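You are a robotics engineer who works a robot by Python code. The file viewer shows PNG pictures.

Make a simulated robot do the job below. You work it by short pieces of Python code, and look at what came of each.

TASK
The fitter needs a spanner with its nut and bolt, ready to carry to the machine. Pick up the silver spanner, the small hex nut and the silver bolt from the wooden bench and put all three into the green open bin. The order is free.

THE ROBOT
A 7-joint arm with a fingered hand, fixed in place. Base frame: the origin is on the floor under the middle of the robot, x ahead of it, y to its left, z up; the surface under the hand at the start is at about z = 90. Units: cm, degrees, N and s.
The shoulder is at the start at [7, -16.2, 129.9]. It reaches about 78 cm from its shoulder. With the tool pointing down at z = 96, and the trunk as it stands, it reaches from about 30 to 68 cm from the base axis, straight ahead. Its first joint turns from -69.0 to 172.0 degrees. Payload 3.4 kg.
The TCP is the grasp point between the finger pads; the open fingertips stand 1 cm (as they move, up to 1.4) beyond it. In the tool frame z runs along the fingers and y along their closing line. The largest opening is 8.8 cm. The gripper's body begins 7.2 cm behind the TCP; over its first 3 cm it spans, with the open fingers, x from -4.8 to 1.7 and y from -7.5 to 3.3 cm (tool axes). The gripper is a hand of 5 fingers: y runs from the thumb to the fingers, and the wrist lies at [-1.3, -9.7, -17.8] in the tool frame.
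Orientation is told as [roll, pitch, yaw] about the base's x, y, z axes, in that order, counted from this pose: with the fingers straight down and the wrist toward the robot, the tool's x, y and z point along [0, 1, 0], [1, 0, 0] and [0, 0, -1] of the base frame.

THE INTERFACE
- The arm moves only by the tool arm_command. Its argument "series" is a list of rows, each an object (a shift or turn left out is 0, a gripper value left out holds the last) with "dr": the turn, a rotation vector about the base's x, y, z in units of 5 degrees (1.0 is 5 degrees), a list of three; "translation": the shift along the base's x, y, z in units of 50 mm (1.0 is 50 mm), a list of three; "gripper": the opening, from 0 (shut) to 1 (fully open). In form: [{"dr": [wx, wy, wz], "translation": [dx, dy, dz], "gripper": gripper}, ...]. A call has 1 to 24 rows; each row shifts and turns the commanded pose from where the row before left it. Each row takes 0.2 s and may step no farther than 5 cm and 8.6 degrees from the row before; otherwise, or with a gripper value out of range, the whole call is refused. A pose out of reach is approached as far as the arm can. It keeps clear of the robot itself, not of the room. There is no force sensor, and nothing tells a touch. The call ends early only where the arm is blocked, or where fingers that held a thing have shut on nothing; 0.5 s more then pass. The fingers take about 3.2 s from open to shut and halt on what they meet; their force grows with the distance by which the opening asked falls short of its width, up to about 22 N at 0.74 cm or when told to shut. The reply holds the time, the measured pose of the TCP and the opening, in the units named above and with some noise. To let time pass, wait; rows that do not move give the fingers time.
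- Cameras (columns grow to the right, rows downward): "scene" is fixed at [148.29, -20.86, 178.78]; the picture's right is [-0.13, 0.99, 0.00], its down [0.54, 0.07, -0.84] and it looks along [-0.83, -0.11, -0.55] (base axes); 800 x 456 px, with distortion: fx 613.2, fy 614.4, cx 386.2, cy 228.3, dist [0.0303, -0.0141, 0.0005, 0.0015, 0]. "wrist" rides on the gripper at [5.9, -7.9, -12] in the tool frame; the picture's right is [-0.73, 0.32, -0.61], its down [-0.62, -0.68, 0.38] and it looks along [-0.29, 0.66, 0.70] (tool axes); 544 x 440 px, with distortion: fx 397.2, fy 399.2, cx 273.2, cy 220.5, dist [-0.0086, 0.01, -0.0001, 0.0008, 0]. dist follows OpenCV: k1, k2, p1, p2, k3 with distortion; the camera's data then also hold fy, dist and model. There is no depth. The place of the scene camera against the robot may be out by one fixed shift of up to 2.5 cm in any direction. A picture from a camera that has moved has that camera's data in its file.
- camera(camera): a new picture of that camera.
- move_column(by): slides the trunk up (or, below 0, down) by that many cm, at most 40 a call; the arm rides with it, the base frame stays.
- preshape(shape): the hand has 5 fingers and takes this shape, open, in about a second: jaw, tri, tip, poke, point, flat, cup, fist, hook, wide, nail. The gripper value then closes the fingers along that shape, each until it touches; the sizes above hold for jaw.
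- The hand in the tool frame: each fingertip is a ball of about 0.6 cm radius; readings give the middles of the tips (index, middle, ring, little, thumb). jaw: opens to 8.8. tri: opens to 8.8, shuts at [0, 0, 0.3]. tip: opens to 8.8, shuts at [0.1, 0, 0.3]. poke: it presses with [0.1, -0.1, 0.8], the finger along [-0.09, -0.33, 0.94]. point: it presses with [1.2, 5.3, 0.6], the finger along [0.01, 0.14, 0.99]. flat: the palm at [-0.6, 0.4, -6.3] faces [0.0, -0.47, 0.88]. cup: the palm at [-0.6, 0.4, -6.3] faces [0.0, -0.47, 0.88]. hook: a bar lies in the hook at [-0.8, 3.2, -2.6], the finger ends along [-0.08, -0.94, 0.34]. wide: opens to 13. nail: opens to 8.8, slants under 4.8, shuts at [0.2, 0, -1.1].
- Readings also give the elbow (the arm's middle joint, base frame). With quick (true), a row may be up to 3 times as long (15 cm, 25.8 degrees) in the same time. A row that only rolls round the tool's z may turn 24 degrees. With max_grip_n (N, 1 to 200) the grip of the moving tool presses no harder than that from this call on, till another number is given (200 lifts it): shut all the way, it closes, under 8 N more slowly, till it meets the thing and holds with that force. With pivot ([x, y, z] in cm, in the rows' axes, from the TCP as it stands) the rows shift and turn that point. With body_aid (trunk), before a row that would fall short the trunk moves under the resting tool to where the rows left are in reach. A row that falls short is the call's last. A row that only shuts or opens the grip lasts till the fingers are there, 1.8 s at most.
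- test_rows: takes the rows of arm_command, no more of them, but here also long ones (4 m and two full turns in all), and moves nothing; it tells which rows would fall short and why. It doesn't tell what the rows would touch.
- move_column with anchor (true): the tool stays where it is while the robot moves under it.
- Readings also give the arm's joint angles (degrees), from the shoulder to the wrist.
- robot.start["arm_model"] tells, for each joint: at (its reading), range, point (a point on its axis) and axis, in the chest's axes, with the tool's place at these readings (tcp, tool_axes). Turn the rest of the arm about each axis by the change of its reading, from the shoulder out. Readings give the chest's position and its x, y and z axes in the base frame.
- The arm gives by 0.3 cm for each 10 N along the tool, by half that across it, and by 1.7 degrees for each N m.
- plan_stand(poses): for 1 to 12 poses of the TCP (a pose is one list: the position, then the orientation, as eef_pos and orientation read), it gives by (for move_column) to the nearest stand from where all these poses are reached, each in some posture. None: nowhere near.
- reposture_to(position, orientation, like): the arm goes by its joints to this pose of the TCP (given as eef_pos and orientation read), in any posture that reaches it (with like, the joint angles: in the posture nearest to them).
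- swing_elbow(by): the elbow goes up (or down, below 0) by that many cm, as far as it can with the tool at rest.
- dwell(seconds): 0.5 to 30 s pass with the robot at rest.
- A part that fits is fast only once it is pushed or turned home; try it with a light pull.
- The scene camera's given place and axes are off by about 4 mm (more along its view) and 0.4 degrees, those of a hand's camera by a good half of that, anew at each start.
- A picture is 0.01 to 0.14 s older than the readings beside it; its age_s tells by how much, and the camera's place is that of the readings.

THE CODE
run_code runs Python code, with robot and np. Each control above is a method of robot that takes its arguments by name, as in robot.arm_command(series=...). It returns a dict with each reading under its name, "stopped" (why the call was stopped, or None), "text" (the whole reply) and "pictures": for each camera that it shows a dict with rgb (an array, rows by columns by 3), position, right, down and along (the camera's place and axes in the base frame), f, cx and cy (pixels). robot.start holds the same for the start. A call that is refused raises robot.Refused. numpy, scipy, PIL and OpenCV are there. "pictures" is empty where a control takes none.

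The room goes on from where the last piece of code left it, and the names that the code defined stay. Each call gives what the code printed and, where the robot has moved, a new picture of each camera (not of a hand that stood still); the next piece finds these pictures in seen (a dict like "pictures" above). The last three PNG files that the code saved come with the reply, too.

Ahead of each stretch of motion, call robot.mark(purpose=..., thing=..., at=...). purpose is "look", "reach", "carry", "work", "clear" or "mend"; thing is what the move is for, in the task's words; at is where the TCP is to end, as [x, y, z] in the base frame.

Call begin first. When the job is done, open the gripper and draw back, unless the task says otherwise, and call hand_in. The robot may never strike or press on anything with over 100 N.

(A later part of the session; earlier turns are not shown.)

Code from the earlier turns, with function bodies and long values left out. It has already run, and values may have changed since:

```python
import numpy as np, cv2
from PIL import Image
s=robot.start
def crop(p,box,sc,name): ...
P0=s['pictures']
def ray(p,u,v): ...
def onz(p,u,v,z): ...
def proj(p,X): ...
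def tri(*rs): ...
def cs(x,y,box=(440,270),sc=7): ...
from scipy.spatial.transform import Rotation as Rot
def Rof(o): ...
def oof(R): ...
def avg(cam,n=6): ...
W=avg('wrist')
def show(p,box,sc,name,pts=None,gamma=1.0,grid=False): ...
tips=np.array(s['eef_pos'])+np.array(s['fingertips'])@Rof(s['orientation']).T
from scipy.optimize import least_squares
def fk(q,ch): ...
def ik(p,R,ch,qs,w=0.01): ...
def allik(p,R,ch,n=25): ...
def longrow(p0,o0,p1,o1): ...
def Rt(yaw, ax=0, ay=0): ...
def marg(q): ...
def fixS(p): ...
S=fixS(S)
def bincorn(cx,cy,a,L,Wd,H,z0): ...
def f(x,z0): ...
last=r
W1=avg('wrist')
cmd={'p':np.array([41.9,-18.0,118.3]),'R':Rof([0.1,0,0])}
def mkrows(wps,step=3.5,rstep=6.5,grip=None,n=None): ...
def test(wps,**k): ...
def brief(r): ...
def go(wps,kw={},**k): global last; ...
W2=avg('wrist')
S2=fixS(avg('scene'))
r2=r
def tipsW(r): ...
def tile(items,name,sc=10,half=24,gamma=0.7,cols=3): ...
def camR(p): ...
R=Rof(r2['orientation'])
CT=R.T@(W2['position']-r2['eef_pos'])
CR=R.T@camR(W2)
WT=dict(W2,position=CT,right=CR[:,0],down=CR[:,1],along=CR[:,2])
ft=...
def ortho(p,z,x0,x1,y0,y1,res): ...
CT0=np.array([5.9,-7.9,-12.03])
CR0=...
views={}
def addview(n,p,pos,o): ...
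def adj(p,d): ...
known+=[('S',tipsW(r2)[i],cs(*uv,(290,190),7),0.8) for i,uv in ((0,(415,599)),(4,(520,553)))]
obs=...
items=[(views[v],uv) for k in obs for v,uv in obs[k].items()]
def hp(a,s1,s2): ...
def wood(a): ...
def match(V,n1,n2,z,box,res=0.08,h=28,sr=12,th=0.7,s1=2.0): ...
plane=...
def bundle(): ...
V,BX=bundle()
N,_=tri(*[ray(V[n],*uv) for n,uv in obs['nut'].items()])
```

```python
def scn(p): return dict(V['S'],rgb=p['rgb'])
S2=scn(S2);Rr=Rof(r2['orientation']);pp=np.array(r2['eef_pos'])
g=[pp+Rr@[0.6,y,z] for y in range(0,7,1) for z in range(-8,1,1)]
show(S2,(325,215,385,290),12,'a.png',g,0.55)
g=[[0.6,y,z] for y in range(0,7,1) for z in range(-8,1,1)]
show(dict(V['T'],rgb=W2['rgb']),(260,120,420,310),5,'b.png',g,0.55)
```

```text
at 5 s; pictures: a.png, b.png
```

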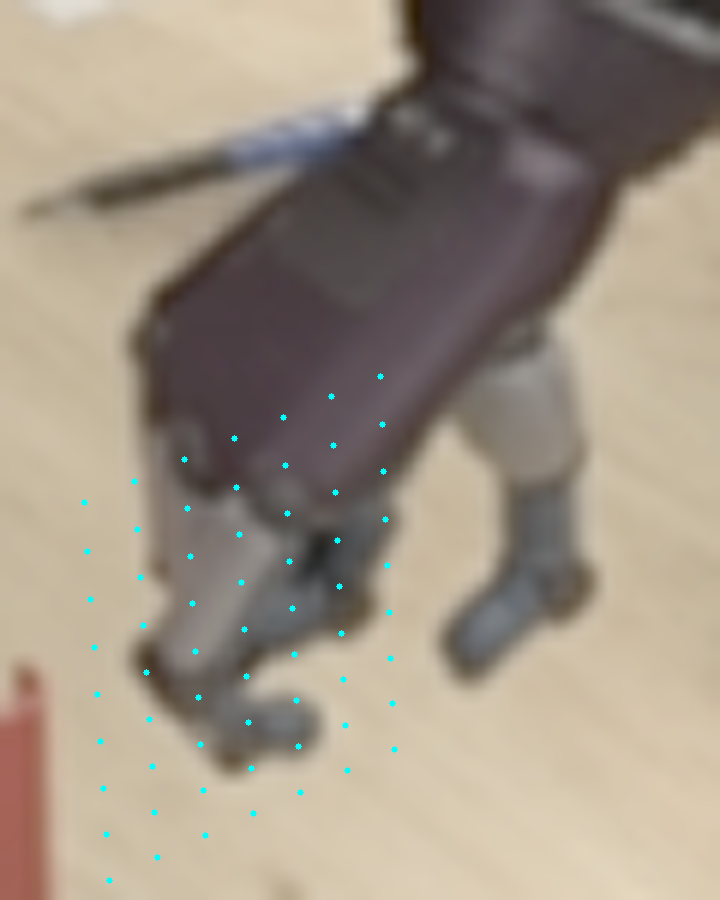

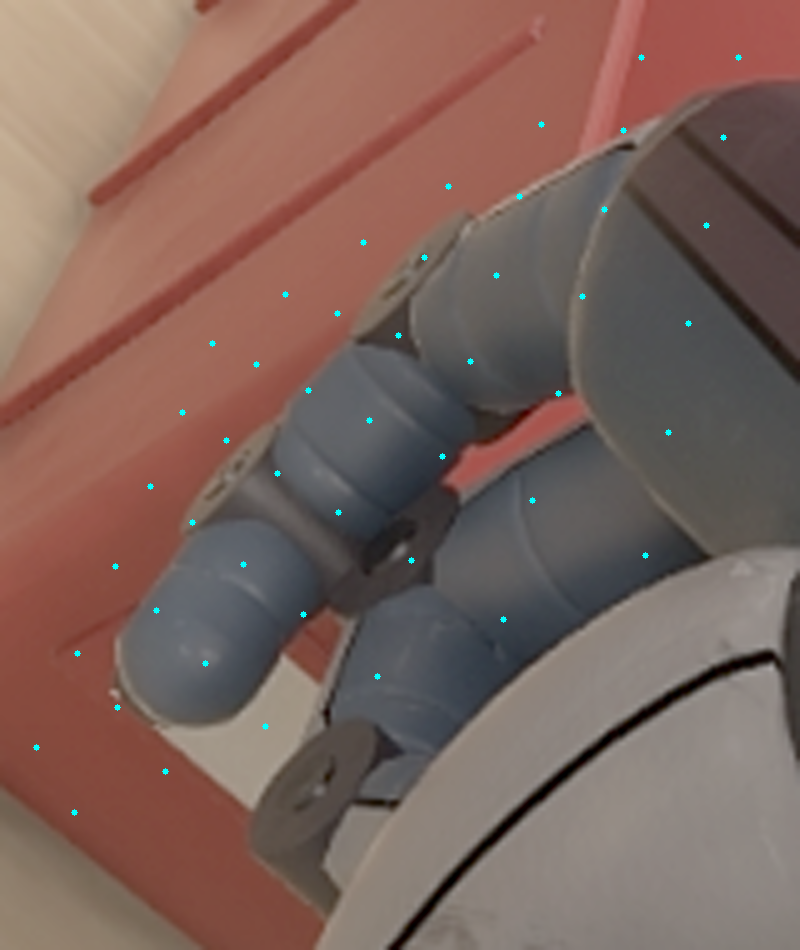

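```python
robot.mark(purpose='reach',thing='small hex nut',at=[47.85,-42.85,89.8])
r=go([([47.3,-42.4,94.5],Rt(-31)),([47.75,-42.85,91.3],Rt(-28))],step=2.2,rstep=5)
def snap(n,r=None):
    r=r or last
    p=avg('wrist',4);addview(n,p,r['eef_pos'],r['orientation']);V[n]=adj(views[n],BX[:6]);V[n]['r']=r
    return V[n],scn(avg('scene',4))
W3,S3=snap('W3')
N=np.array([47.91,-42.69,91.1]);tw=tipsW(r)[[0,4]];print(tw,tw.mean(0))
show(W3,(200,200,340,370),6,'a.png',np.r_[tw,[N]],0.7)
show(S3,(305,240,395,330),9,'b.png',np.r_[tw,[N]],0.7)
```

```text
{'stopped': None, 'time': 7.6, 'eef_pos': [47.69, -42.84, 91.27], 'orientation': [0.3, -0.1, -28.2], 'grip_width': 2.63, 'joint angles': [-51.3, 114.6, 13.4, 102.1, 45.2, -35.2, 92.9], 'elbow': [19.22, -44.2, 126.52], 'chest position': [-0.02, -0.25, 119.94]}
index,thumb [0.22, 1.9, -1.03] [0.13, -1.98, -1.07]
cmd [ 47.75 -42.85  91.3 ] [  0.   0. -28.]
[[ 49.46 -43.55  92.3 ]
 [ 46.   -41.79  92.34]] [ 47.73 -42.67  92.32]
at 8 s; pictures: scene, wrist, a.png, b.png
```

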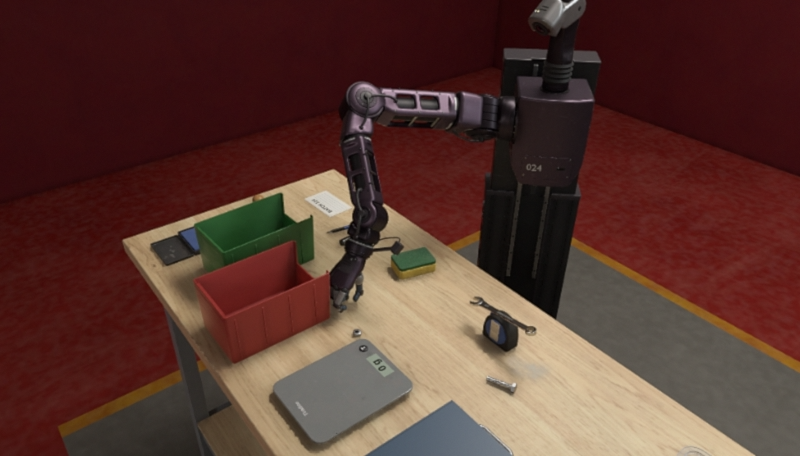

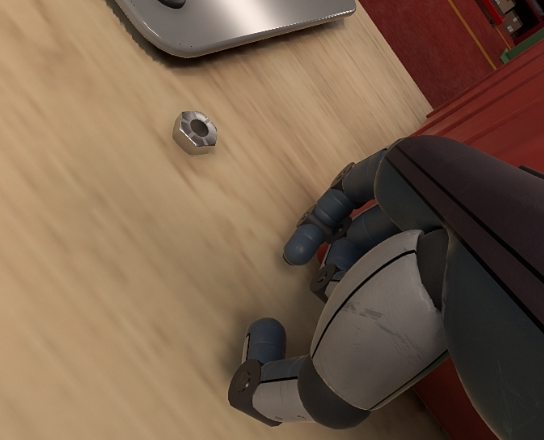

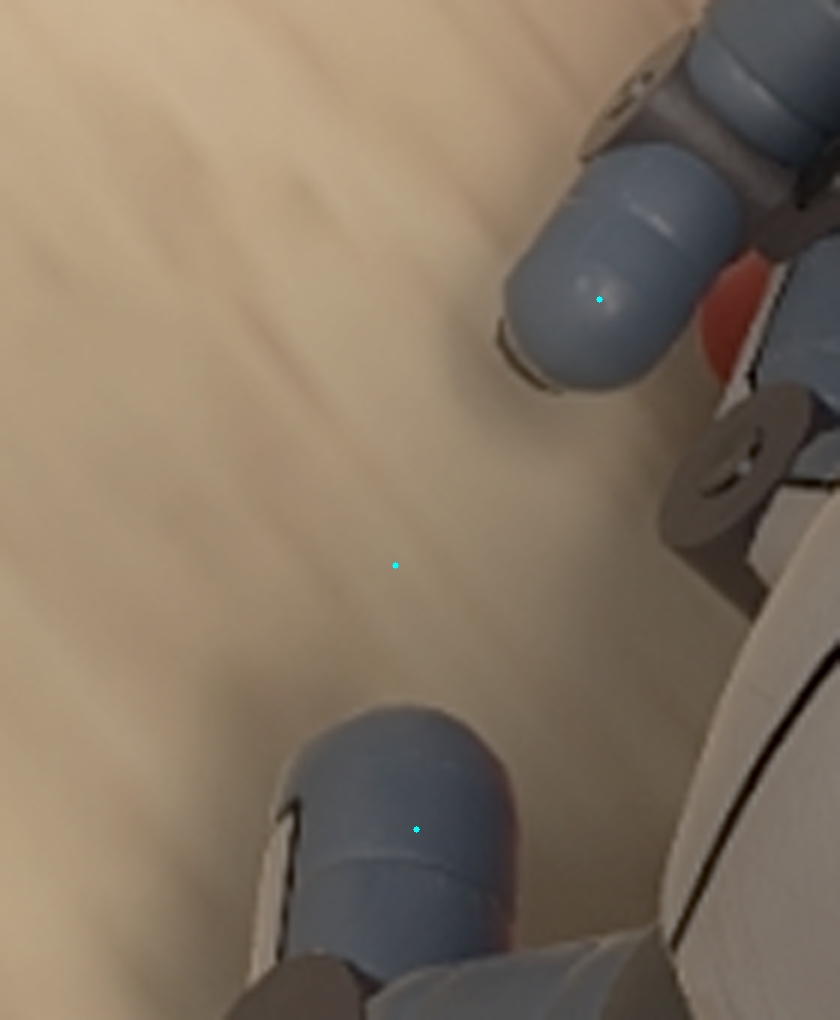

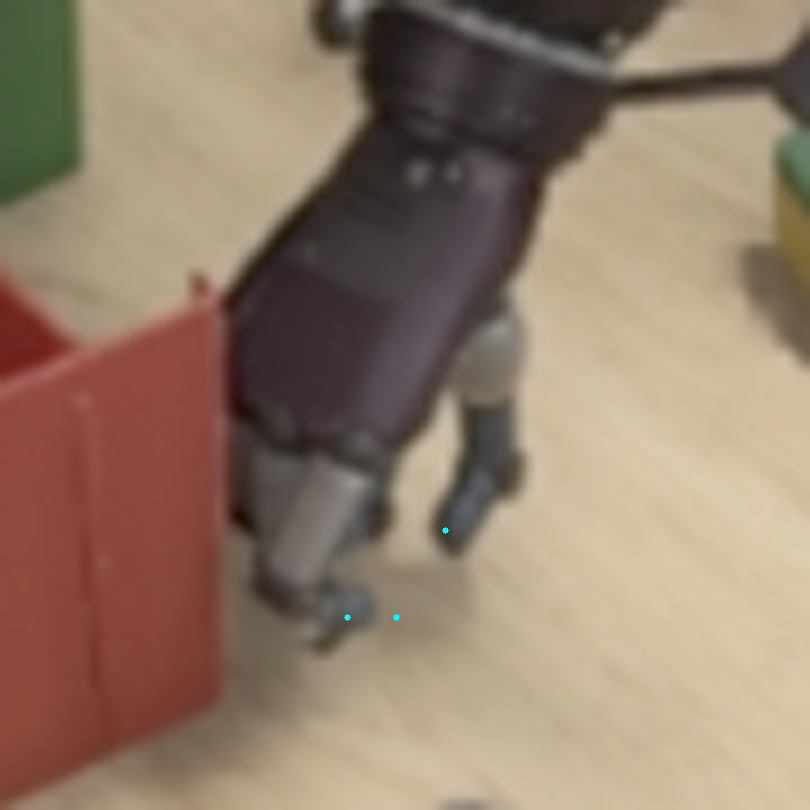

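```python
d=np.abs(S3['rgb'].astype(int)-S['rgb'].astype(int)).max(2)
Image.fromarray(np.clip(d*4,0,255).astype(np.uint8)).resize((1600,912)).save('a.png')
tile([(W3,(198.5,127.5)),(S3,(357,331))],'b.png',sc=10,half=30,cols=2)
print(tri(ray(W3,198.5,127.5),ray(S3,357,331)),onz(W3,198.5,127.5,91.1))
N=onz(W3,198.5,127.5,91.1)
Image.fromarray((255*(ortho(W3,N[2],N[0]-1.5,N[0]+1.5,N[1]-1.5,N[1]+1.5,0.005)/255.)**.7).astype(np.uint8)).save('c.png')
print('scale edge',[onz(V['W2'],*uv,91.8) for uv in [(0,85),(50,126),(80,134),(105,127),(232,15)]])
```

```text
(array([ 54.63, -39.68,  90.97]), [array([-0.01, -0.04,  0.02]), array([ 0.01,  0.04, -0.02])]) [ 54.52 -39.67  91.1 ]
scale edge [array([ 59.81, -34.58,  91.8 ]), array([ 57.81, -36.49,  91.8 ]), array([ 57.51, -37.86,  91.8 ]), array([ 58.12, -39.23,  91.8 ]), array([ 70.65, -51.74,  91.8 ])]
at 8 s; pictures: a.png, b.png, c.png
```

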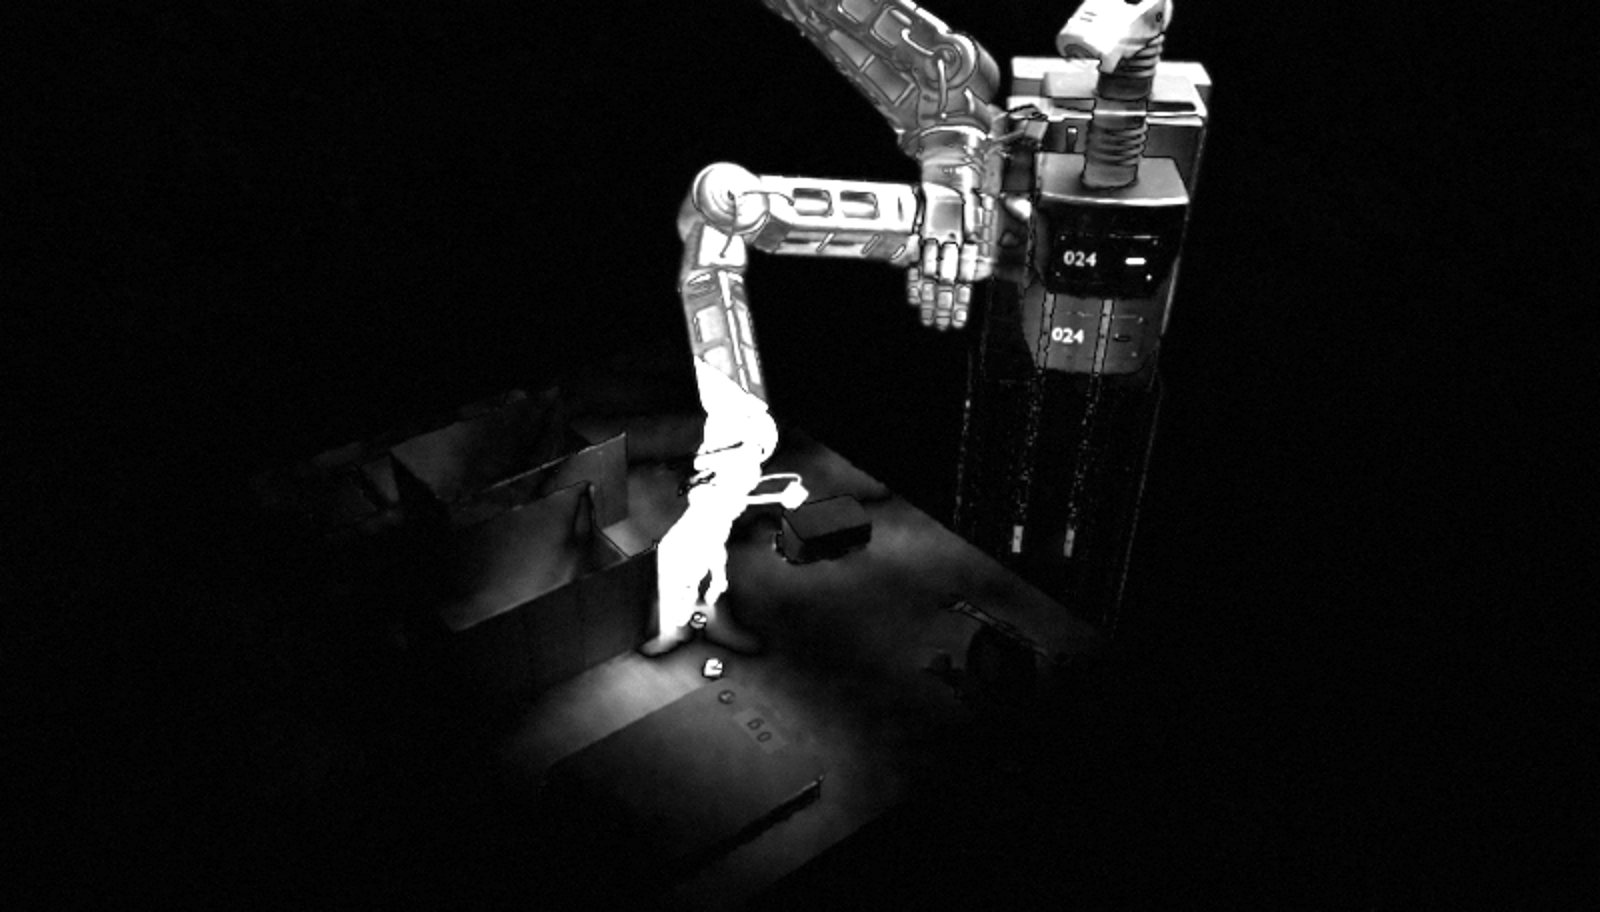

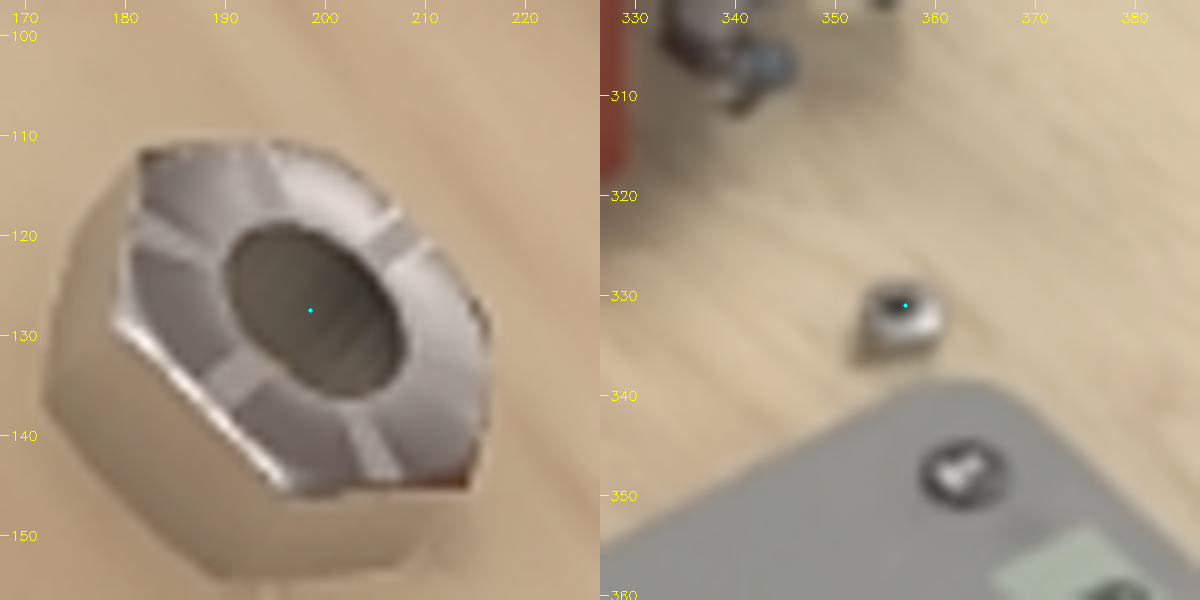

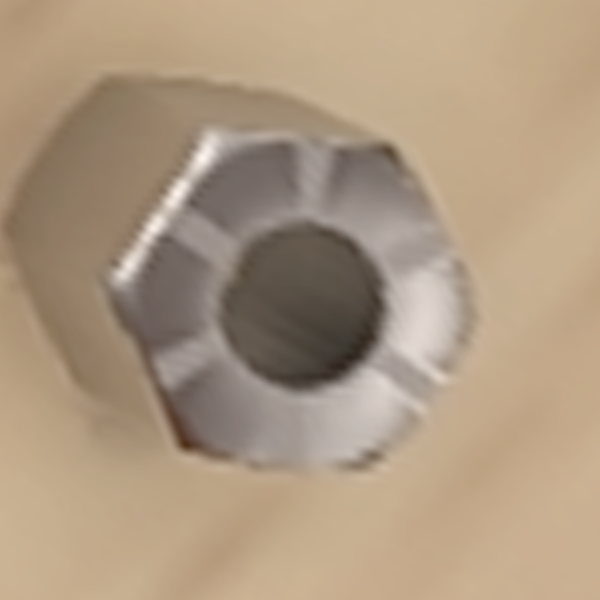

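```python
obs['nut2']={'W3':(199,127.5),'S':(356.3,331.0)}
known+=[('S',tw[0],cs(350,607,(305,240),9),0.8)]
Vm=dict(V,S=S3)
plane+=match(Vm,'W3','W2',90.25,(38,70,-55,-30),res=0.05,h=28)
V,BX=bundle()
N,_=tri(*[ray(V[n],*uv) for n,uv in obs['nut2'].items()]);print(N,_)
Rn=Rt(-36);tgt=N-Rn@[0.17,-0.04,0];print(tgt)
assert np.linalg.norm(N-[54.55,-39.7,91.1])<0.3
robot.mark(purpose='reach',thing='small hex nut',at=[tgt[0],tgt[1],89.8])
r=go([([50.7,-39.6,92.8],Rt(-32)),([54.0,-39.7,92.6],Rn),([tgt[0],tgt[1],91.0],Rn)],step=1.8,rstep=5)
W4,S4=snap('W4');tw=tipsW(r)[[0,4]];print(tw,tw.mean(0))
show(W4,(200,200,340,370),6,'a.png',np.r_[tw,[N]],0.7)
```

```text
W3 W2 15
wrist [-0.39 -0.05  0.25 -0.11  0.08 -0.09] scene [ 0.    0.2  -0.12  0.14 -0.17 -0.12] z 90.10194146784686 0.10172708202511047 rms 0.32965703753950093
[[-0.01 -0.   -0.01  0.01 -0.01 -0.01]
 [ 0.02 -0.    0.01 -0.02  0.02  0.01]
 [-0.03  0.06  0.07 -0.07 -0.01 -0.01]
 [ 0.02 -0.05 -0.02  0.05  0.02 -0.  ]]
[ 54.79 -39.8   90.93] [array([ 0.  ,  0.01, -0.  ]), array([-0.  , -0.01,  0.  ])]
[ 54.73 -39.96  90.93]
Traceback (most recent call last):
  File "code19", line 9, in <module>
    assert np.linalg.norm(N-[54.55,-39.7,91.1])<0.3
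           ^^^^^^^^^^^^^^^^^^^^^^^^^^^^^^^^^^^^^^^^
AssertionError
at 8 s; pictures: none, as the robot has not moved
```

```python
robot.mark(purpose='reach',thing='small hex nut',at=[tgt[0],tgt[1],89.7])
r=go([([50.7,-39.6,92.8],Rt(-32)),([54.1,-39.7,92.6],Rn),([tgt[0],tgt[1],91.0],Rn)],step=1.8,rstep=5)
W4,S4=snap('W4');tw=tipsW(r)[[0,4]];print(tw,tw.mean(0))
show(W4,(200,200,340,370),6,'a.png',np.r_[tw,[N]],0.7)
```

```text
{'stopped': None, 'time': 9.6, 'eef_pos': [54.73, -39.92, 91.05], 'orientation': [-0.2, 0.1, -35.9], 'grip_width': 2.63, 'joint angles': [-64.8, 130.4, 22.9, 88.9, 57.7, -36.7, 99.3], 'elbow': [26.97, -38.89, 126.4], 'chest position': [0.02, -0.22, 119.94]}
index,thumb [0.22, 1.9, -1.03] [0.13, -1.98, -1.07]
cmd [ 54.73 -39.96  91.  ] [  0.   0. -36.]
[[ 56.4  -40.85  92.08]
 [ 53.21 -38.65  92.12]] [ 54.8  -39.75  92.1 ]
at 10 s; pictures: scene, wrist, a.png
```

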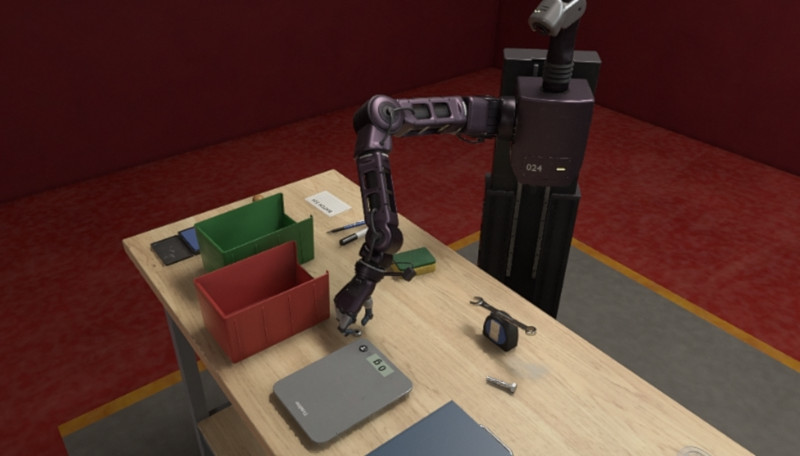

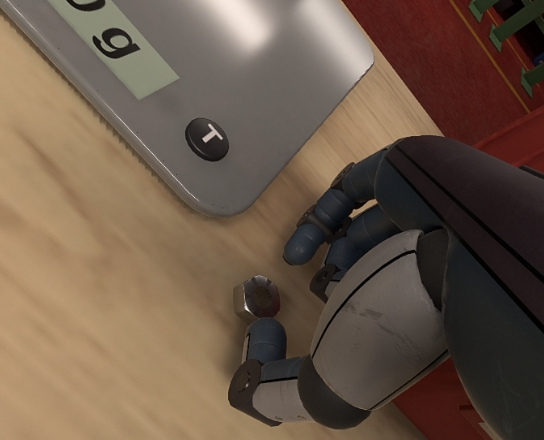

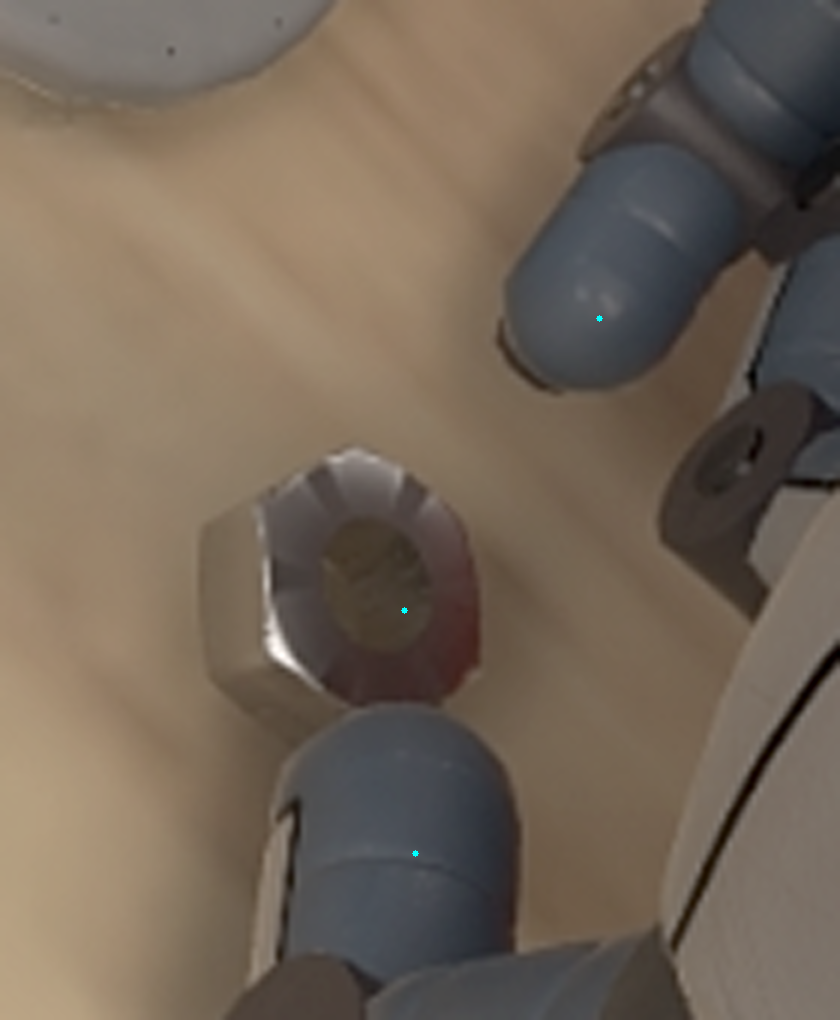

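```python
uv=cs(376,585,(200,200),6)
obs['nut2']['W4']=uv;obs['T']['W4']=(208,137)
plane+=match(V,'W4','W2',90.1,(42,75,-55,-25),res=0.05,h=28)
V,BX=bundle()
N,_=tri(*[ray(V[n],*u) for n,u in obs['nut2'].items()]);print(N,_)
for zz in (-0.1,0.1,0.3): print(onz(V['T'],*uv,zz))
```

```text
W4 W2 0
wrist [-0.37 -0.03  0.22 -0.06  0.02 -0.1 ] scene [ 0.03  0.25 -0.36  0.14 -0.19 -0.19] z 90.04607349958987 0.09713656249526505 rms 0.35341475396903393
[[-0.   -0.01 -0.01  0.03 -0.   -0.  ]
 [ 0.01 -0.01  0.01 -0.02  0.02  0.  ]
 [-0.05  0.04  0.08 -0.05 -0.02 -0.01]
 [-0.01 -0.09 -0.02  0.05 -0.01 -0.  ]
 [ 0.09  0.05 -0.01 -0.02  0.02 -0.  ]]
[ 54.89 -39.77  90.88] [array([-0.01,  0.01, -0.01]), array([-0.01, -0.02,  0.02]), array([ 0.02,  0.02, -0.01])]
[ 0.36 -0.22 -0.1 ]
[ 0.26 -0.09  0.1 ]
[0.16 0.04 0.3 ]
at 10 s; pictures: none, as the robot has not moved
```

```python
p=cmd['p']+Rn@[0.04,0,0];p[2]=89.55
r=go([(p,Rn)],n=3)
r=robot.arm_command(series=[{'gripper':0.0}],max_grip_n=5);last=r;brief(r)
W5,S5=snap('X5')
show(W5,(200,200,340,370),6,'a.png',None,0.7)
```

```text
{'stopped': None, 'time': 10.8, 'eef_pos': [54.64, -39.87, 89.68], 'orientation': [-0.1, 0.1, -35.9], 'grip_width': 2.63, 'joint angles': [-66.2, 132.7, 20.0, 88.0, 55.5, -33.8, 104.4], 'elbow': [28.08, -38.26, 126.07], 'chest position': [0.02, -0.23, 119.94]}
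index,thumb [0.22, 1.9, -1.03] [0.13, -1.98, -1.07]
cmd [ 54.75 -39.93  89.55] [  0.   0. -36.]
{'stopped': None, 'time': 12.1, 'eef_pos': [54.63, -39.88, 89.67], 'orientation': [-0.2, 0.1, -35.9], 'grip_width': 1.23, 'joint angles': [-66.2, 132.7, 20.1, 88.0, 55.5, -33.9, 104.3], 'elbow': [28.08, -38.26, 126.07], 'chest position': [0.03, -0.22, 119.94]}
index,thumb [0.32, 1.0, -1.03] [0.25, -1.49, -1.2]
at 12 s; pictures: scene, wrist, a.png
```

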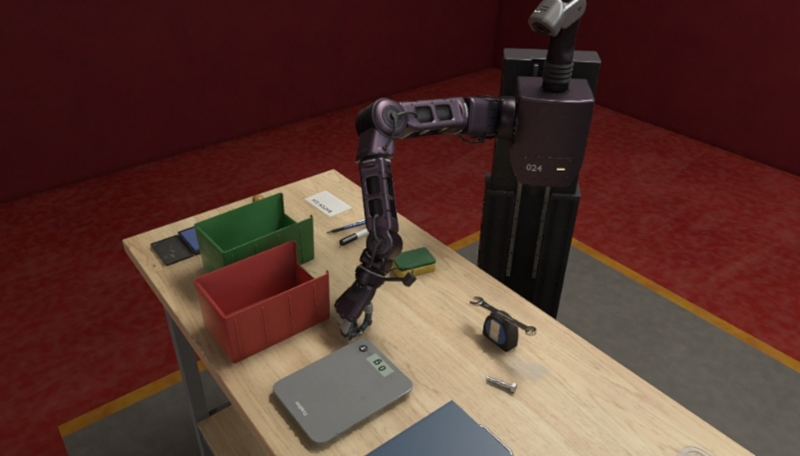

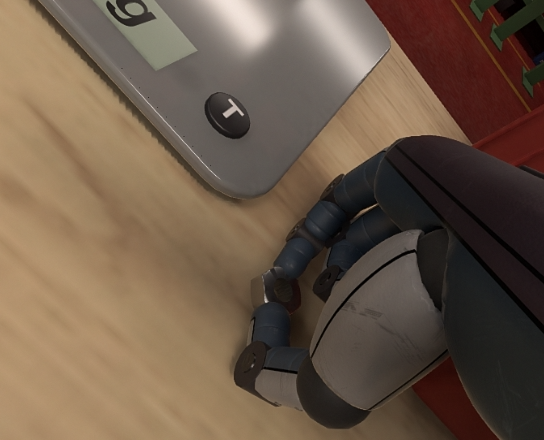

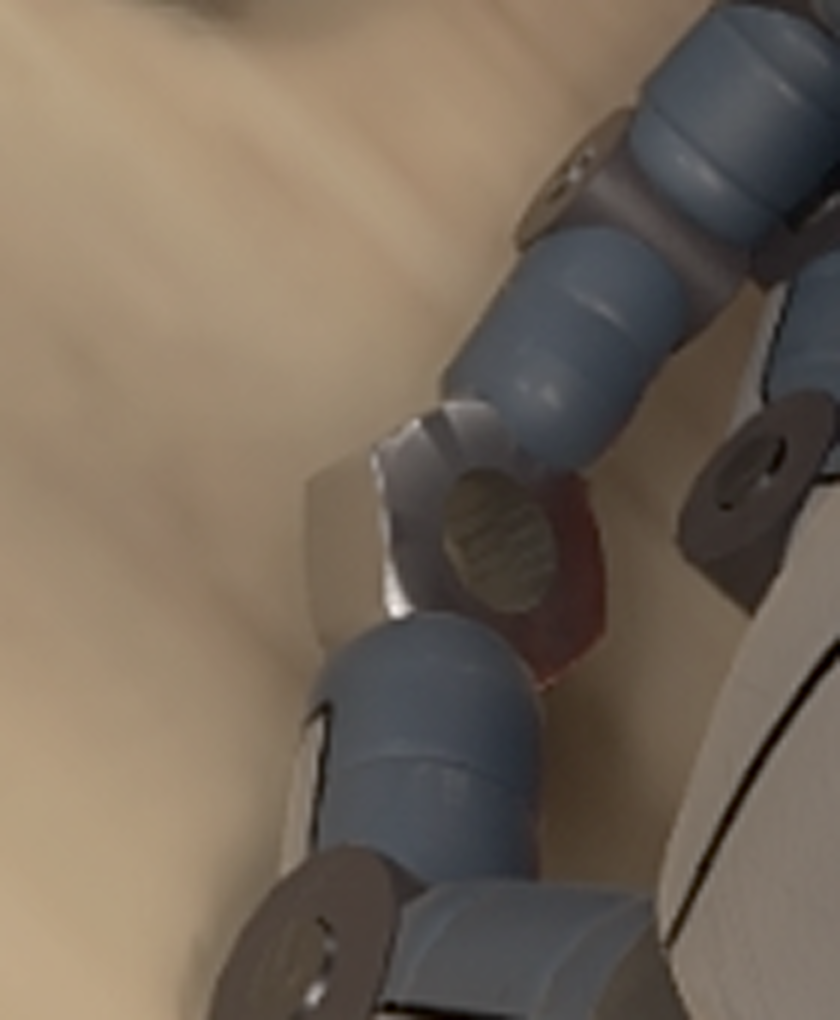

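```python
robot.mark(purpose='carry',thing='small hex nut',at=[36,-68,90.6])
p=cmd['p']+[0,0,3.2]
r=go([(p,Rn)],n=5)
W6,S6=snap('X6')
show(W6,(200,200,340,370),6,'a.png',None,0.7)
S=scn(S)
rr=least_squares(f,[53,-59,-44,33,-67,-42,23,14,12],args=(90.03,));print(rr.x,np.abs(rr.fun).max());BIN=rr.x
```

```text
{'stopped': None, 'time': 13.4, 'eef_pos': [54.77, -39.83, 92.7], 'orientation': [-0.1, 0.1, -35.9], 'grip_width': 1.08, 'joint angles': [-60.3, 132.4, 18.2, 90.1, 60.7, -35.1, 99.2], 'elbow': [26.93, -38.39, 128.23], 'chest position': [0.02, -0.22, 119.94]}
index,thumb [0.26, 0.99, -1.02] [0.25, -1.49, -1.2]
cmd [ 54.75 -39.93  92.75] [  0.   0. -36.]
[ 53.4  -59.32 -44.88  33.23 -67.61 -42.51  22.95  14.13  12.18] 1.5723085205170833
at 13 s; pictures: scene, wrist, a.png
```

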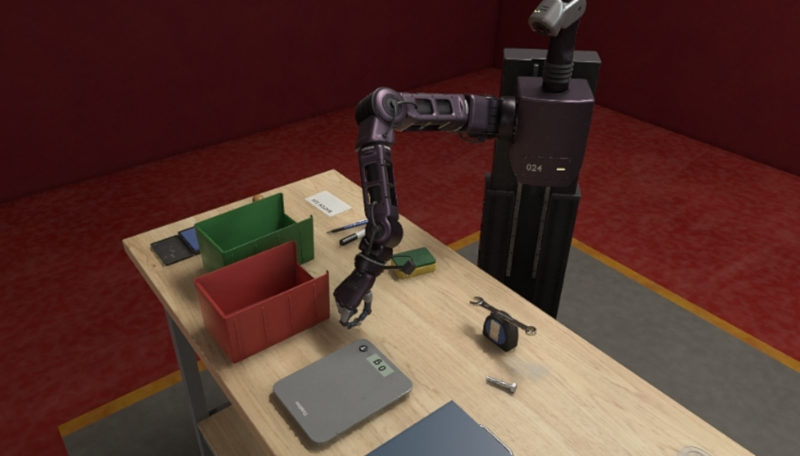

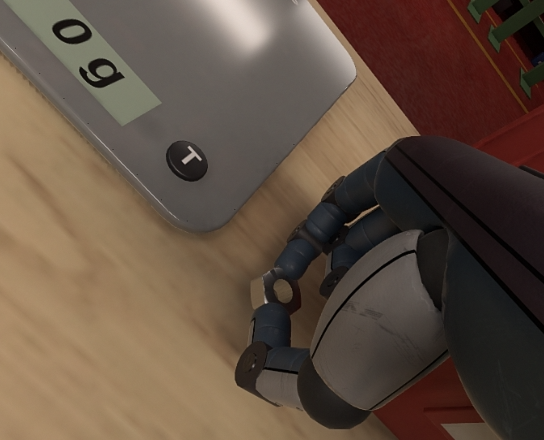

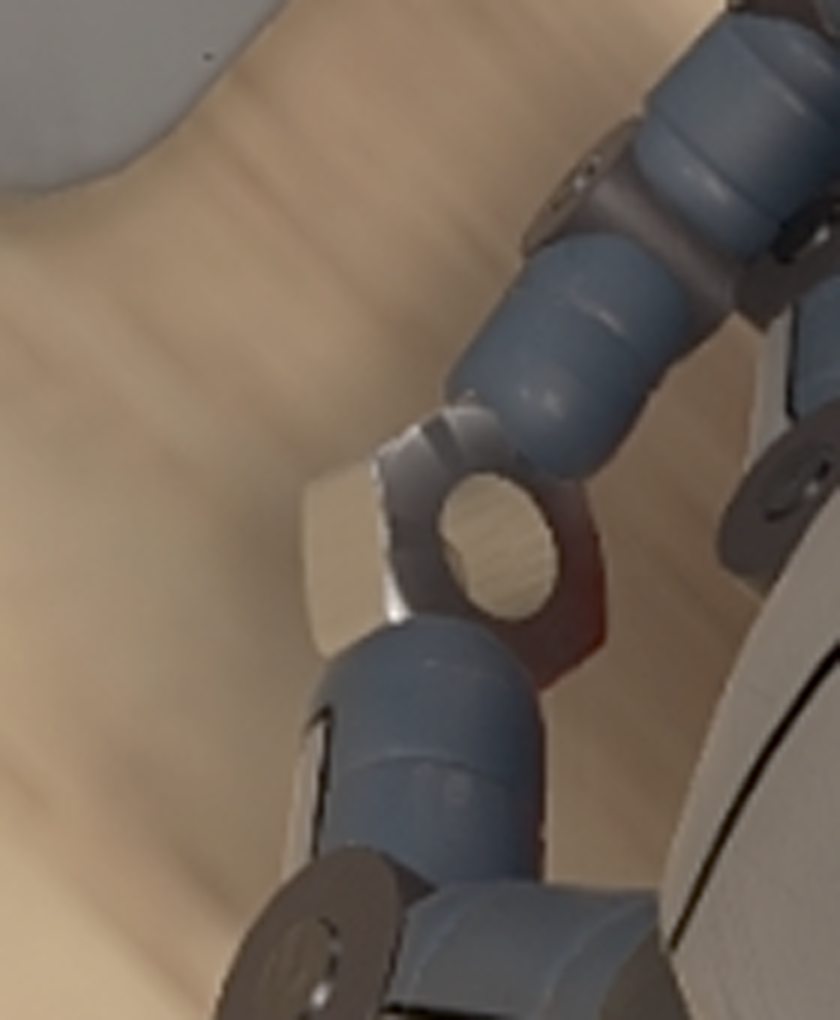

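```python
def binframe(b):
    a=np.radians(b[2]);return np.array([b[0],b[1],0]),np.array([[np.cos(a),-np.sin(a),0],[np.sin(a),np.cos(a),0],[0,0,1]])
GC,GR=binframe(BIN[3:6]);RC,RR_=binframe(BIN[:3])
def G(u,v,z): return GC+GR@[u,v,z]
def seg(a,b,r,n=5): return [list(np.array(a)+(np.array(b)-a)*t)+[r] for t in np.linspace(0,1,n)]
HM={'index':seg([.2,1.9,-1],[.4,3.2,-2],.7,3)+seg([.4,3.2,-2],[.6,4,-3.6],.9,3)+seg([.6,4,-3.6],[1,2.3,-6.8],.95,4),
'thumb':seg([.1,-2,-1],[.2,-3.7,-2.2],.8,3)+seg([.2,-3.7,-2.2],[0,-3.2,-5],.9,3)+seg([0,-3.2,-5.5],[0,-3,-9],1.6,3),
'knuck':seg([1,2.3,-7],[-3.9,1.8,-7.5],1.1)+seg([-.9,2.4,-3.5],[-3.7,1.8,-4.5],.95)+seg([-.8,-.3,-3.4],[-3.1,-.7,-4.6],.7,3),
'palm':seg([-3.5,1,-8],[-2.6,-4,-11],1.5)+seg([.3,1,-8],[0,-4,-11],1.6),
'flange':[[-1.25+2.7*np.cos(a),-5.3+2.7*.8*np.sin(a),-12-2.7*.6*np.sin(a),.4] for a in np.linspace(0,6.28,16)]+seg([-1.25,-7,-14.2],[-1.3,-9.7,-17.8],3.2,3),
'cam':[[6.3,-8.6,-12.6,1.7]]+seg([6,-9,-14],[1,-7,-14],.6,4)}
def boxd(P,c,h):
    q=np.abs(P-c)-h;return np.linalg.norm(np.maximum(q,0),axis=1)+np.minimum(q.max(1),0)
def bind(P,C,R):
    Q=(P-C)@R;L,Wd=11.5,7.07
    return np.min([boxd(Q,[0,s*(Wd-.2),96.1],[L,.2,6.1]) for s in (1,-1)]+[boxd(Q,[L-.2,0,96.1],[.2,Wd,6.1]),boxd(Q,[-L+.2,0,93.7],[.2,Wd,3.7])],0)
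def clear(Ps,Rs,extra={}):
    out={}
    for k,m in {**HM,**extra}.items():
        m=np.array(m);d=[(np.minimum(bind(p+m[:,:3]@R.T,GC,GR),bind(p+m[:,:3]@R.T,RC,RR_))-m[:,3]).min() for p,R in zip(Ps,Rs)]
        out[k]=(round(float(min(d)),1),int(np.argmin(d)))
    return out
def drawhand(p,r,box,sc,name):
    a=p['rgb'][box[1]:box[3],box[0]:box[2]];a=cv2.resize((255*(a/255.)**.6).astype(np.uint8),None,fx=sc,fy=sc,interpolation=cv2.INTER_CUBIC)
    for m in HM.values():
        m=np.array(m);X=np.array(r['eef_pos'])+m[:,:3]@Rof(r['orientation']).T
        for (u,v),x,rad in zip(proj(p,X),X,m[:,3]): cv2.circle(a,(int((u-box[0]+.5)*sc),int((v-box[1]+.5)*sc)),int(rad*p['f']/((x-p['position'])@p['along'])*sc),(0,255,255),1)
    Image.fromarray(a).save(name)
drawhand(S2,r2,(325,165,425,290),7,'a.png')
Rb=Rt(-20,10)
wps=[([54.2,-40,99.5],Rn),([49,-44,105],Rt(-33,2)),([37.5,-56.5,105.5],Rt(-24,8)),(G(-3.8,2.4,103.5),Rb),(G(-3.5,2,96),Rb)]
_,P,RR=mkrows(wps,n=60);print(clear(P,RR));print(clear([G(-3.5,2,90.3)],[Rb]))
test(wps+[(G(-3.5,2,90.3),Rb)],step=3)
```

```text
{'index': (1.4, 55), 'thumb': (3.4, 43), 'knuck': (1.3, 59), 'palm': (2.2, 59), 'flange': (6.5, 59), 'cam': (6.1, 59)}
{'index': (1.4, 0), 'thumb': (3.6, 0), 'knuck': (1.3, 0), 'palm': (1.9, 0), 'flange': (3.3, 0), 'cam': (0.7, 0)}
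20 rows: every row is in reach
fingertips at the last pose, as now bent (base frame): [[33.2, -63.9, 91.1], [32.3, -64.5, 95.0], [31.8, -65.8, 95.7], [31.4, -66.8, 96.1], [30.9, -63.1, 91.8]]
at 13 s; pictures: scene, wrist, a.png
```

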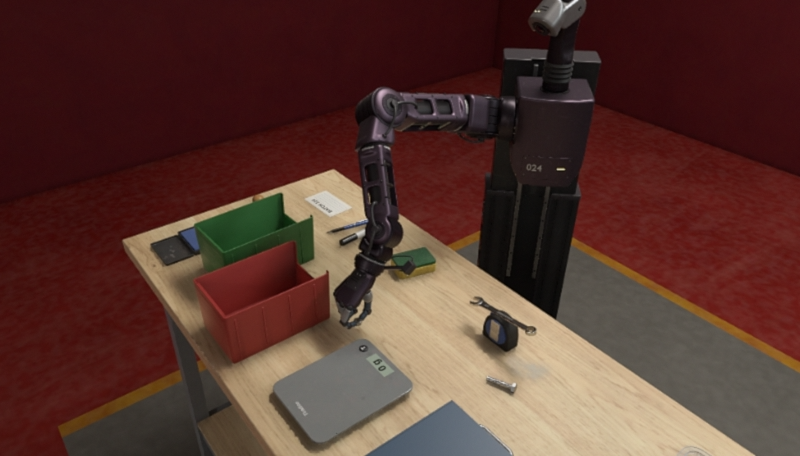

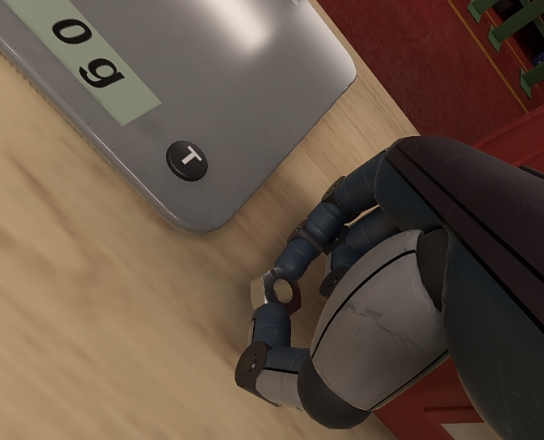

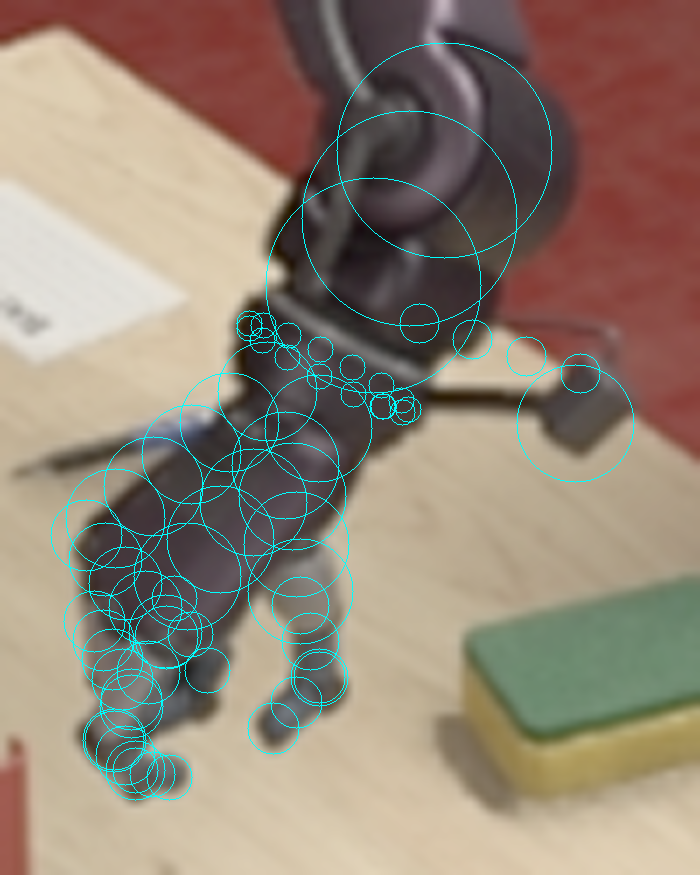

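```python
robot.mark(purpose='carry',thing='small hex nut',at=list(G(-3.5,1.8,90.3)))
wps=[([54.2,-40,99.5],Rn),([49,-44,105],Rt(-33,2)),([37.5,-56.5,105.5],Rt(-24,8)),(G(-3.8,2.1,103.5),Rb),(G(-3.5,1.7,98),Rb)]
r=go(wps,step=3)
W7,S7=snap('W7')
def edges(C,R,zf=90.35):
    pts=[]
    for z in (zf,102.2):
        for s_ in (1,-1):
            pts+=[C+R@[u,s_*6.75,z] for u in np.linspace(-11.15,11.15,23)]+[C+R@[s_*11.15,v,z] for v in np.linspace(-6.75,6.75,14)]
    return np.array(pts)
def vis(p,X): 
    d=X-p['position'];return X[(d@p['along'])/np.linalg.norm(d,axis=1)>0.7]
show(W7,(0,0,544,440),2,'a.png',vis(W7,edges(GC,GR)),0.6)
show(S7,(180,120,360,300),5,'b.png',None,0.6)
```

```text
{'stopped': None, 'time': 17.3, 'eef_pos': [31.76, -63.92, 98.08], 'orientation': [0.3, 9.9, -19.8], 'grip_width': 1.08, 'joint angles': [32.5, 103.6, -58.1, 70.2, 118.7, -45.1, -17.8], 'elbow': [5.54, -46.69, 124.73], 'chest position': [0.01, -0.39, 119.88]}
index,thumb [0.26, 0.99, -1.02] [0.12, -1.56, -1.11]
cmd [ 31.8  -63.99  98.  ] [  0.  10. -20.]
at 17 s; pictures: scene, wrist, a.png, b.png
```

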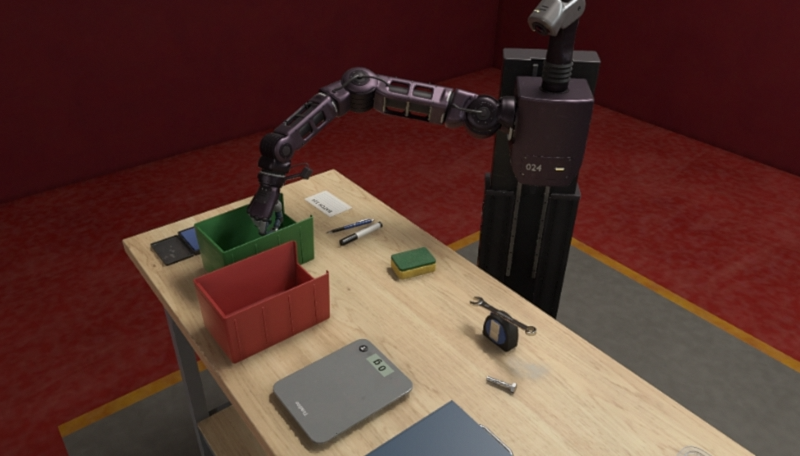

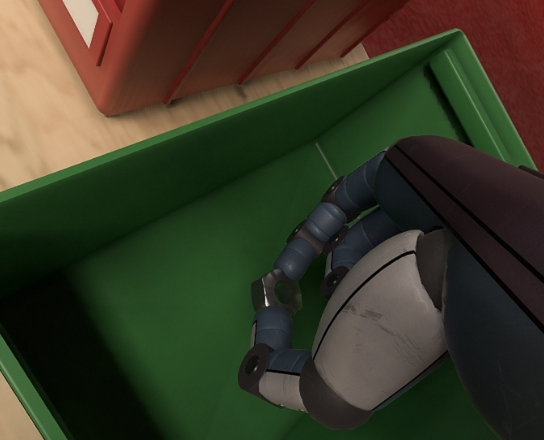

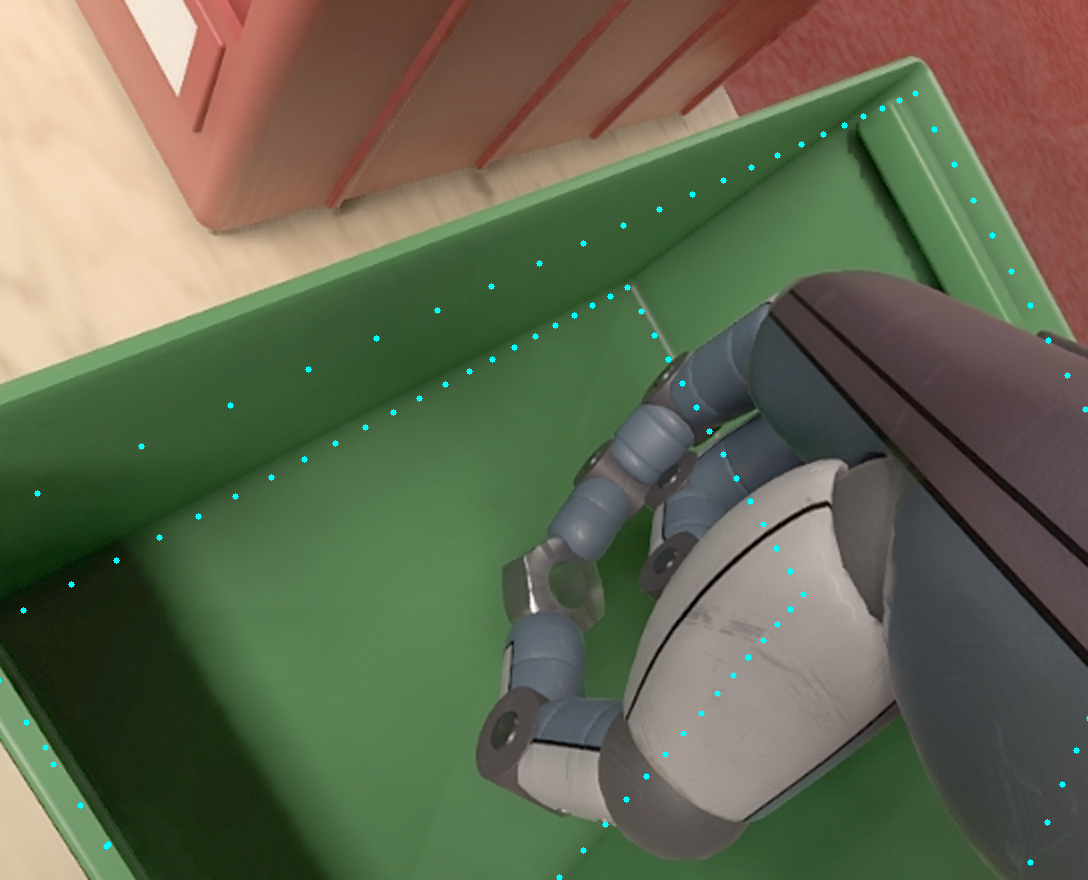

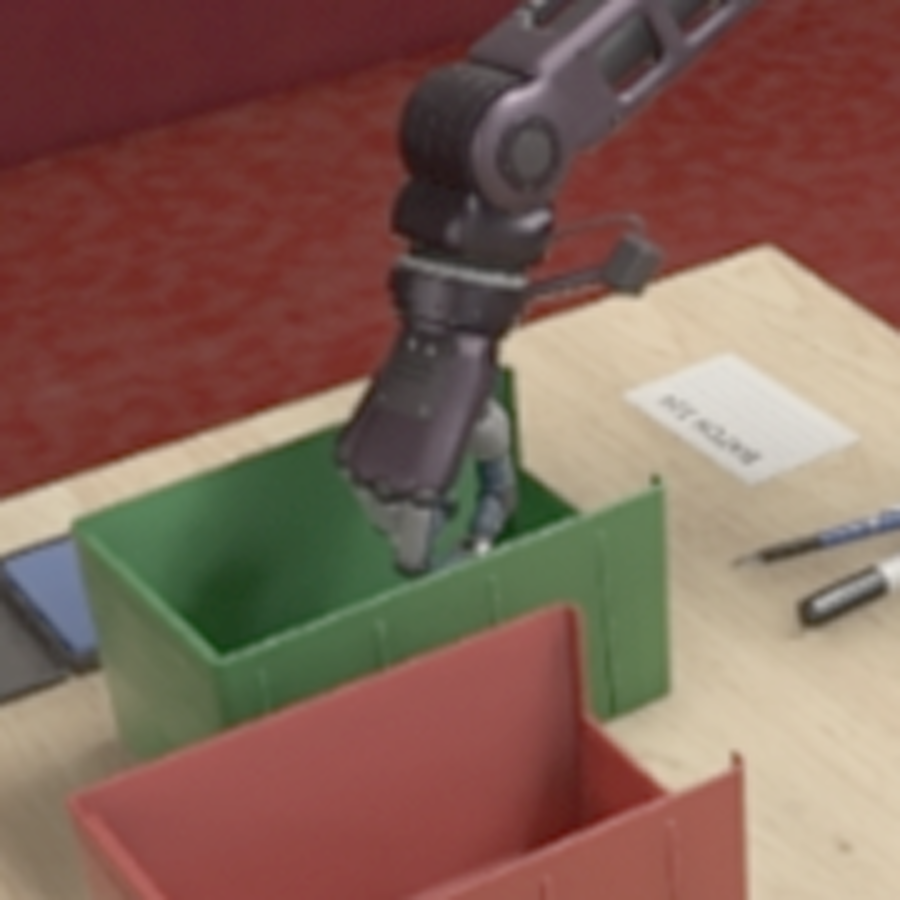

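```python
def toG(X): return (np.array(X)-GC)@GR
X,e=tri(ray(W7,459,29.5),ray(S7,*cs(222,660,(180,120),5)));print(toG(X),e)
for z in (102.2,102.6,103): print(z,[toG(onz(W7,*uv,z)) for uv in [(0,202),(200,127),(456,34)]],[toG(onz(W7,*uv,z)) for uv in [(0,191),(200,119.5),(535,165)]], [toG(onz(S7,*cs(*uv,(180,120),5),z)) for uv in [(230,652),(440,568),(648,487),(80,520),(330,420)]])
print([toG(onz(W7,*uv,90.35)) for uv in [(0,300),(62,268),(316,142),(283,438)]])
print([toG(onz(W7,*uv,97.3)) for uv in [(0,325),(68,440),(0,372),(42,440)]])
print('red',onz(W7,105,116,90.03),bincorn(*BIN[:3],*BIN[6:],90.03)['fr0'])
```

```text
[ 11.4    7.43 102.51] [array([-0.01, -0.02,  0.02]), array([ 0.01,  0.02, -0.02])]
102.2 [array([-10.  ,   7.66, 102.2 ]), array([ -5.11,   7.61, 102.2 ]), array([ 11.72,   7.34, 102.2 ])] [array([ -9.9 ,   7.85, 102.2 ]), array([ -4.99,   7.8 , 102.2 ]), array([ 12.67,  -0.86, 102.2 ])] [array([ 10.69,   6.73, 102.2 ]), array([  0.33,   6.8 , 102.2 ]), array([-10.73,   7.04, 102.2 ]), array([ 11.04,  -7.27, 102.2 ]), array([ -2.24,  -7.95, 102.2 ])]
102.6 [array([-10.05,   7.54, 102.6 ]), array([ -5.39,   7.5 , 102.6 ]), array([ 10.68,   7.24, 102.6 ])] [array([ -9.96,   7.73, 102.6 ]), array([ -5.27,   7.68, 102.6 ]), array([ 11.59,  -0.58, 102.6 ])] [array([ 10.91,   7.29, 102.6 ]), array([  0.6 ,   7.35, 102.6 ]), array([-10.39,   7.59, 102.6 ]), array([ 11.26,  -6.65, 102.6 ]), array([ -1.95,  -7.32, 102.6 ])]
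103 [array([-10.11,   7.43, 103.  ]), array([ -5.67,   7.39, 103.  ]), array([  9.63,   7.14, 103.  ])] [array([-10.01,   7.61, 103.  ]), array([ -5.55,   7.56, 103.  ]), array([ 10.5 ,  -0.31, 103.  ])] [array([ 11.14,   7.84, 103.  ]), array([  0.88,   7.91, 103.  ]), array([-10.06,   8.14, 103.  ]), array([ 11.48,  -6.02, 103.  ]), array([ -1.66,  -6.69, 103.  ])]
[array([-10.38,   7.14,  90.35]), array([-7.71,  7.13, 90.35]), array([11.49,  6.73, 90.35]), array([-2.86, -6.91, 90.35])]
[array([-10.96,   5.86,  97.3 ]), array([-11.09,   2.12,  97.3 ]), array([-11.52,   4.76,  97.3 ]), array([-11.57,   2.57,  97.3 ])]
red [ 40.99 -56.47  90.03] [ 40.28 -56.23  90.03]
at 17 s; pictures: none, as the robot has not moved
```

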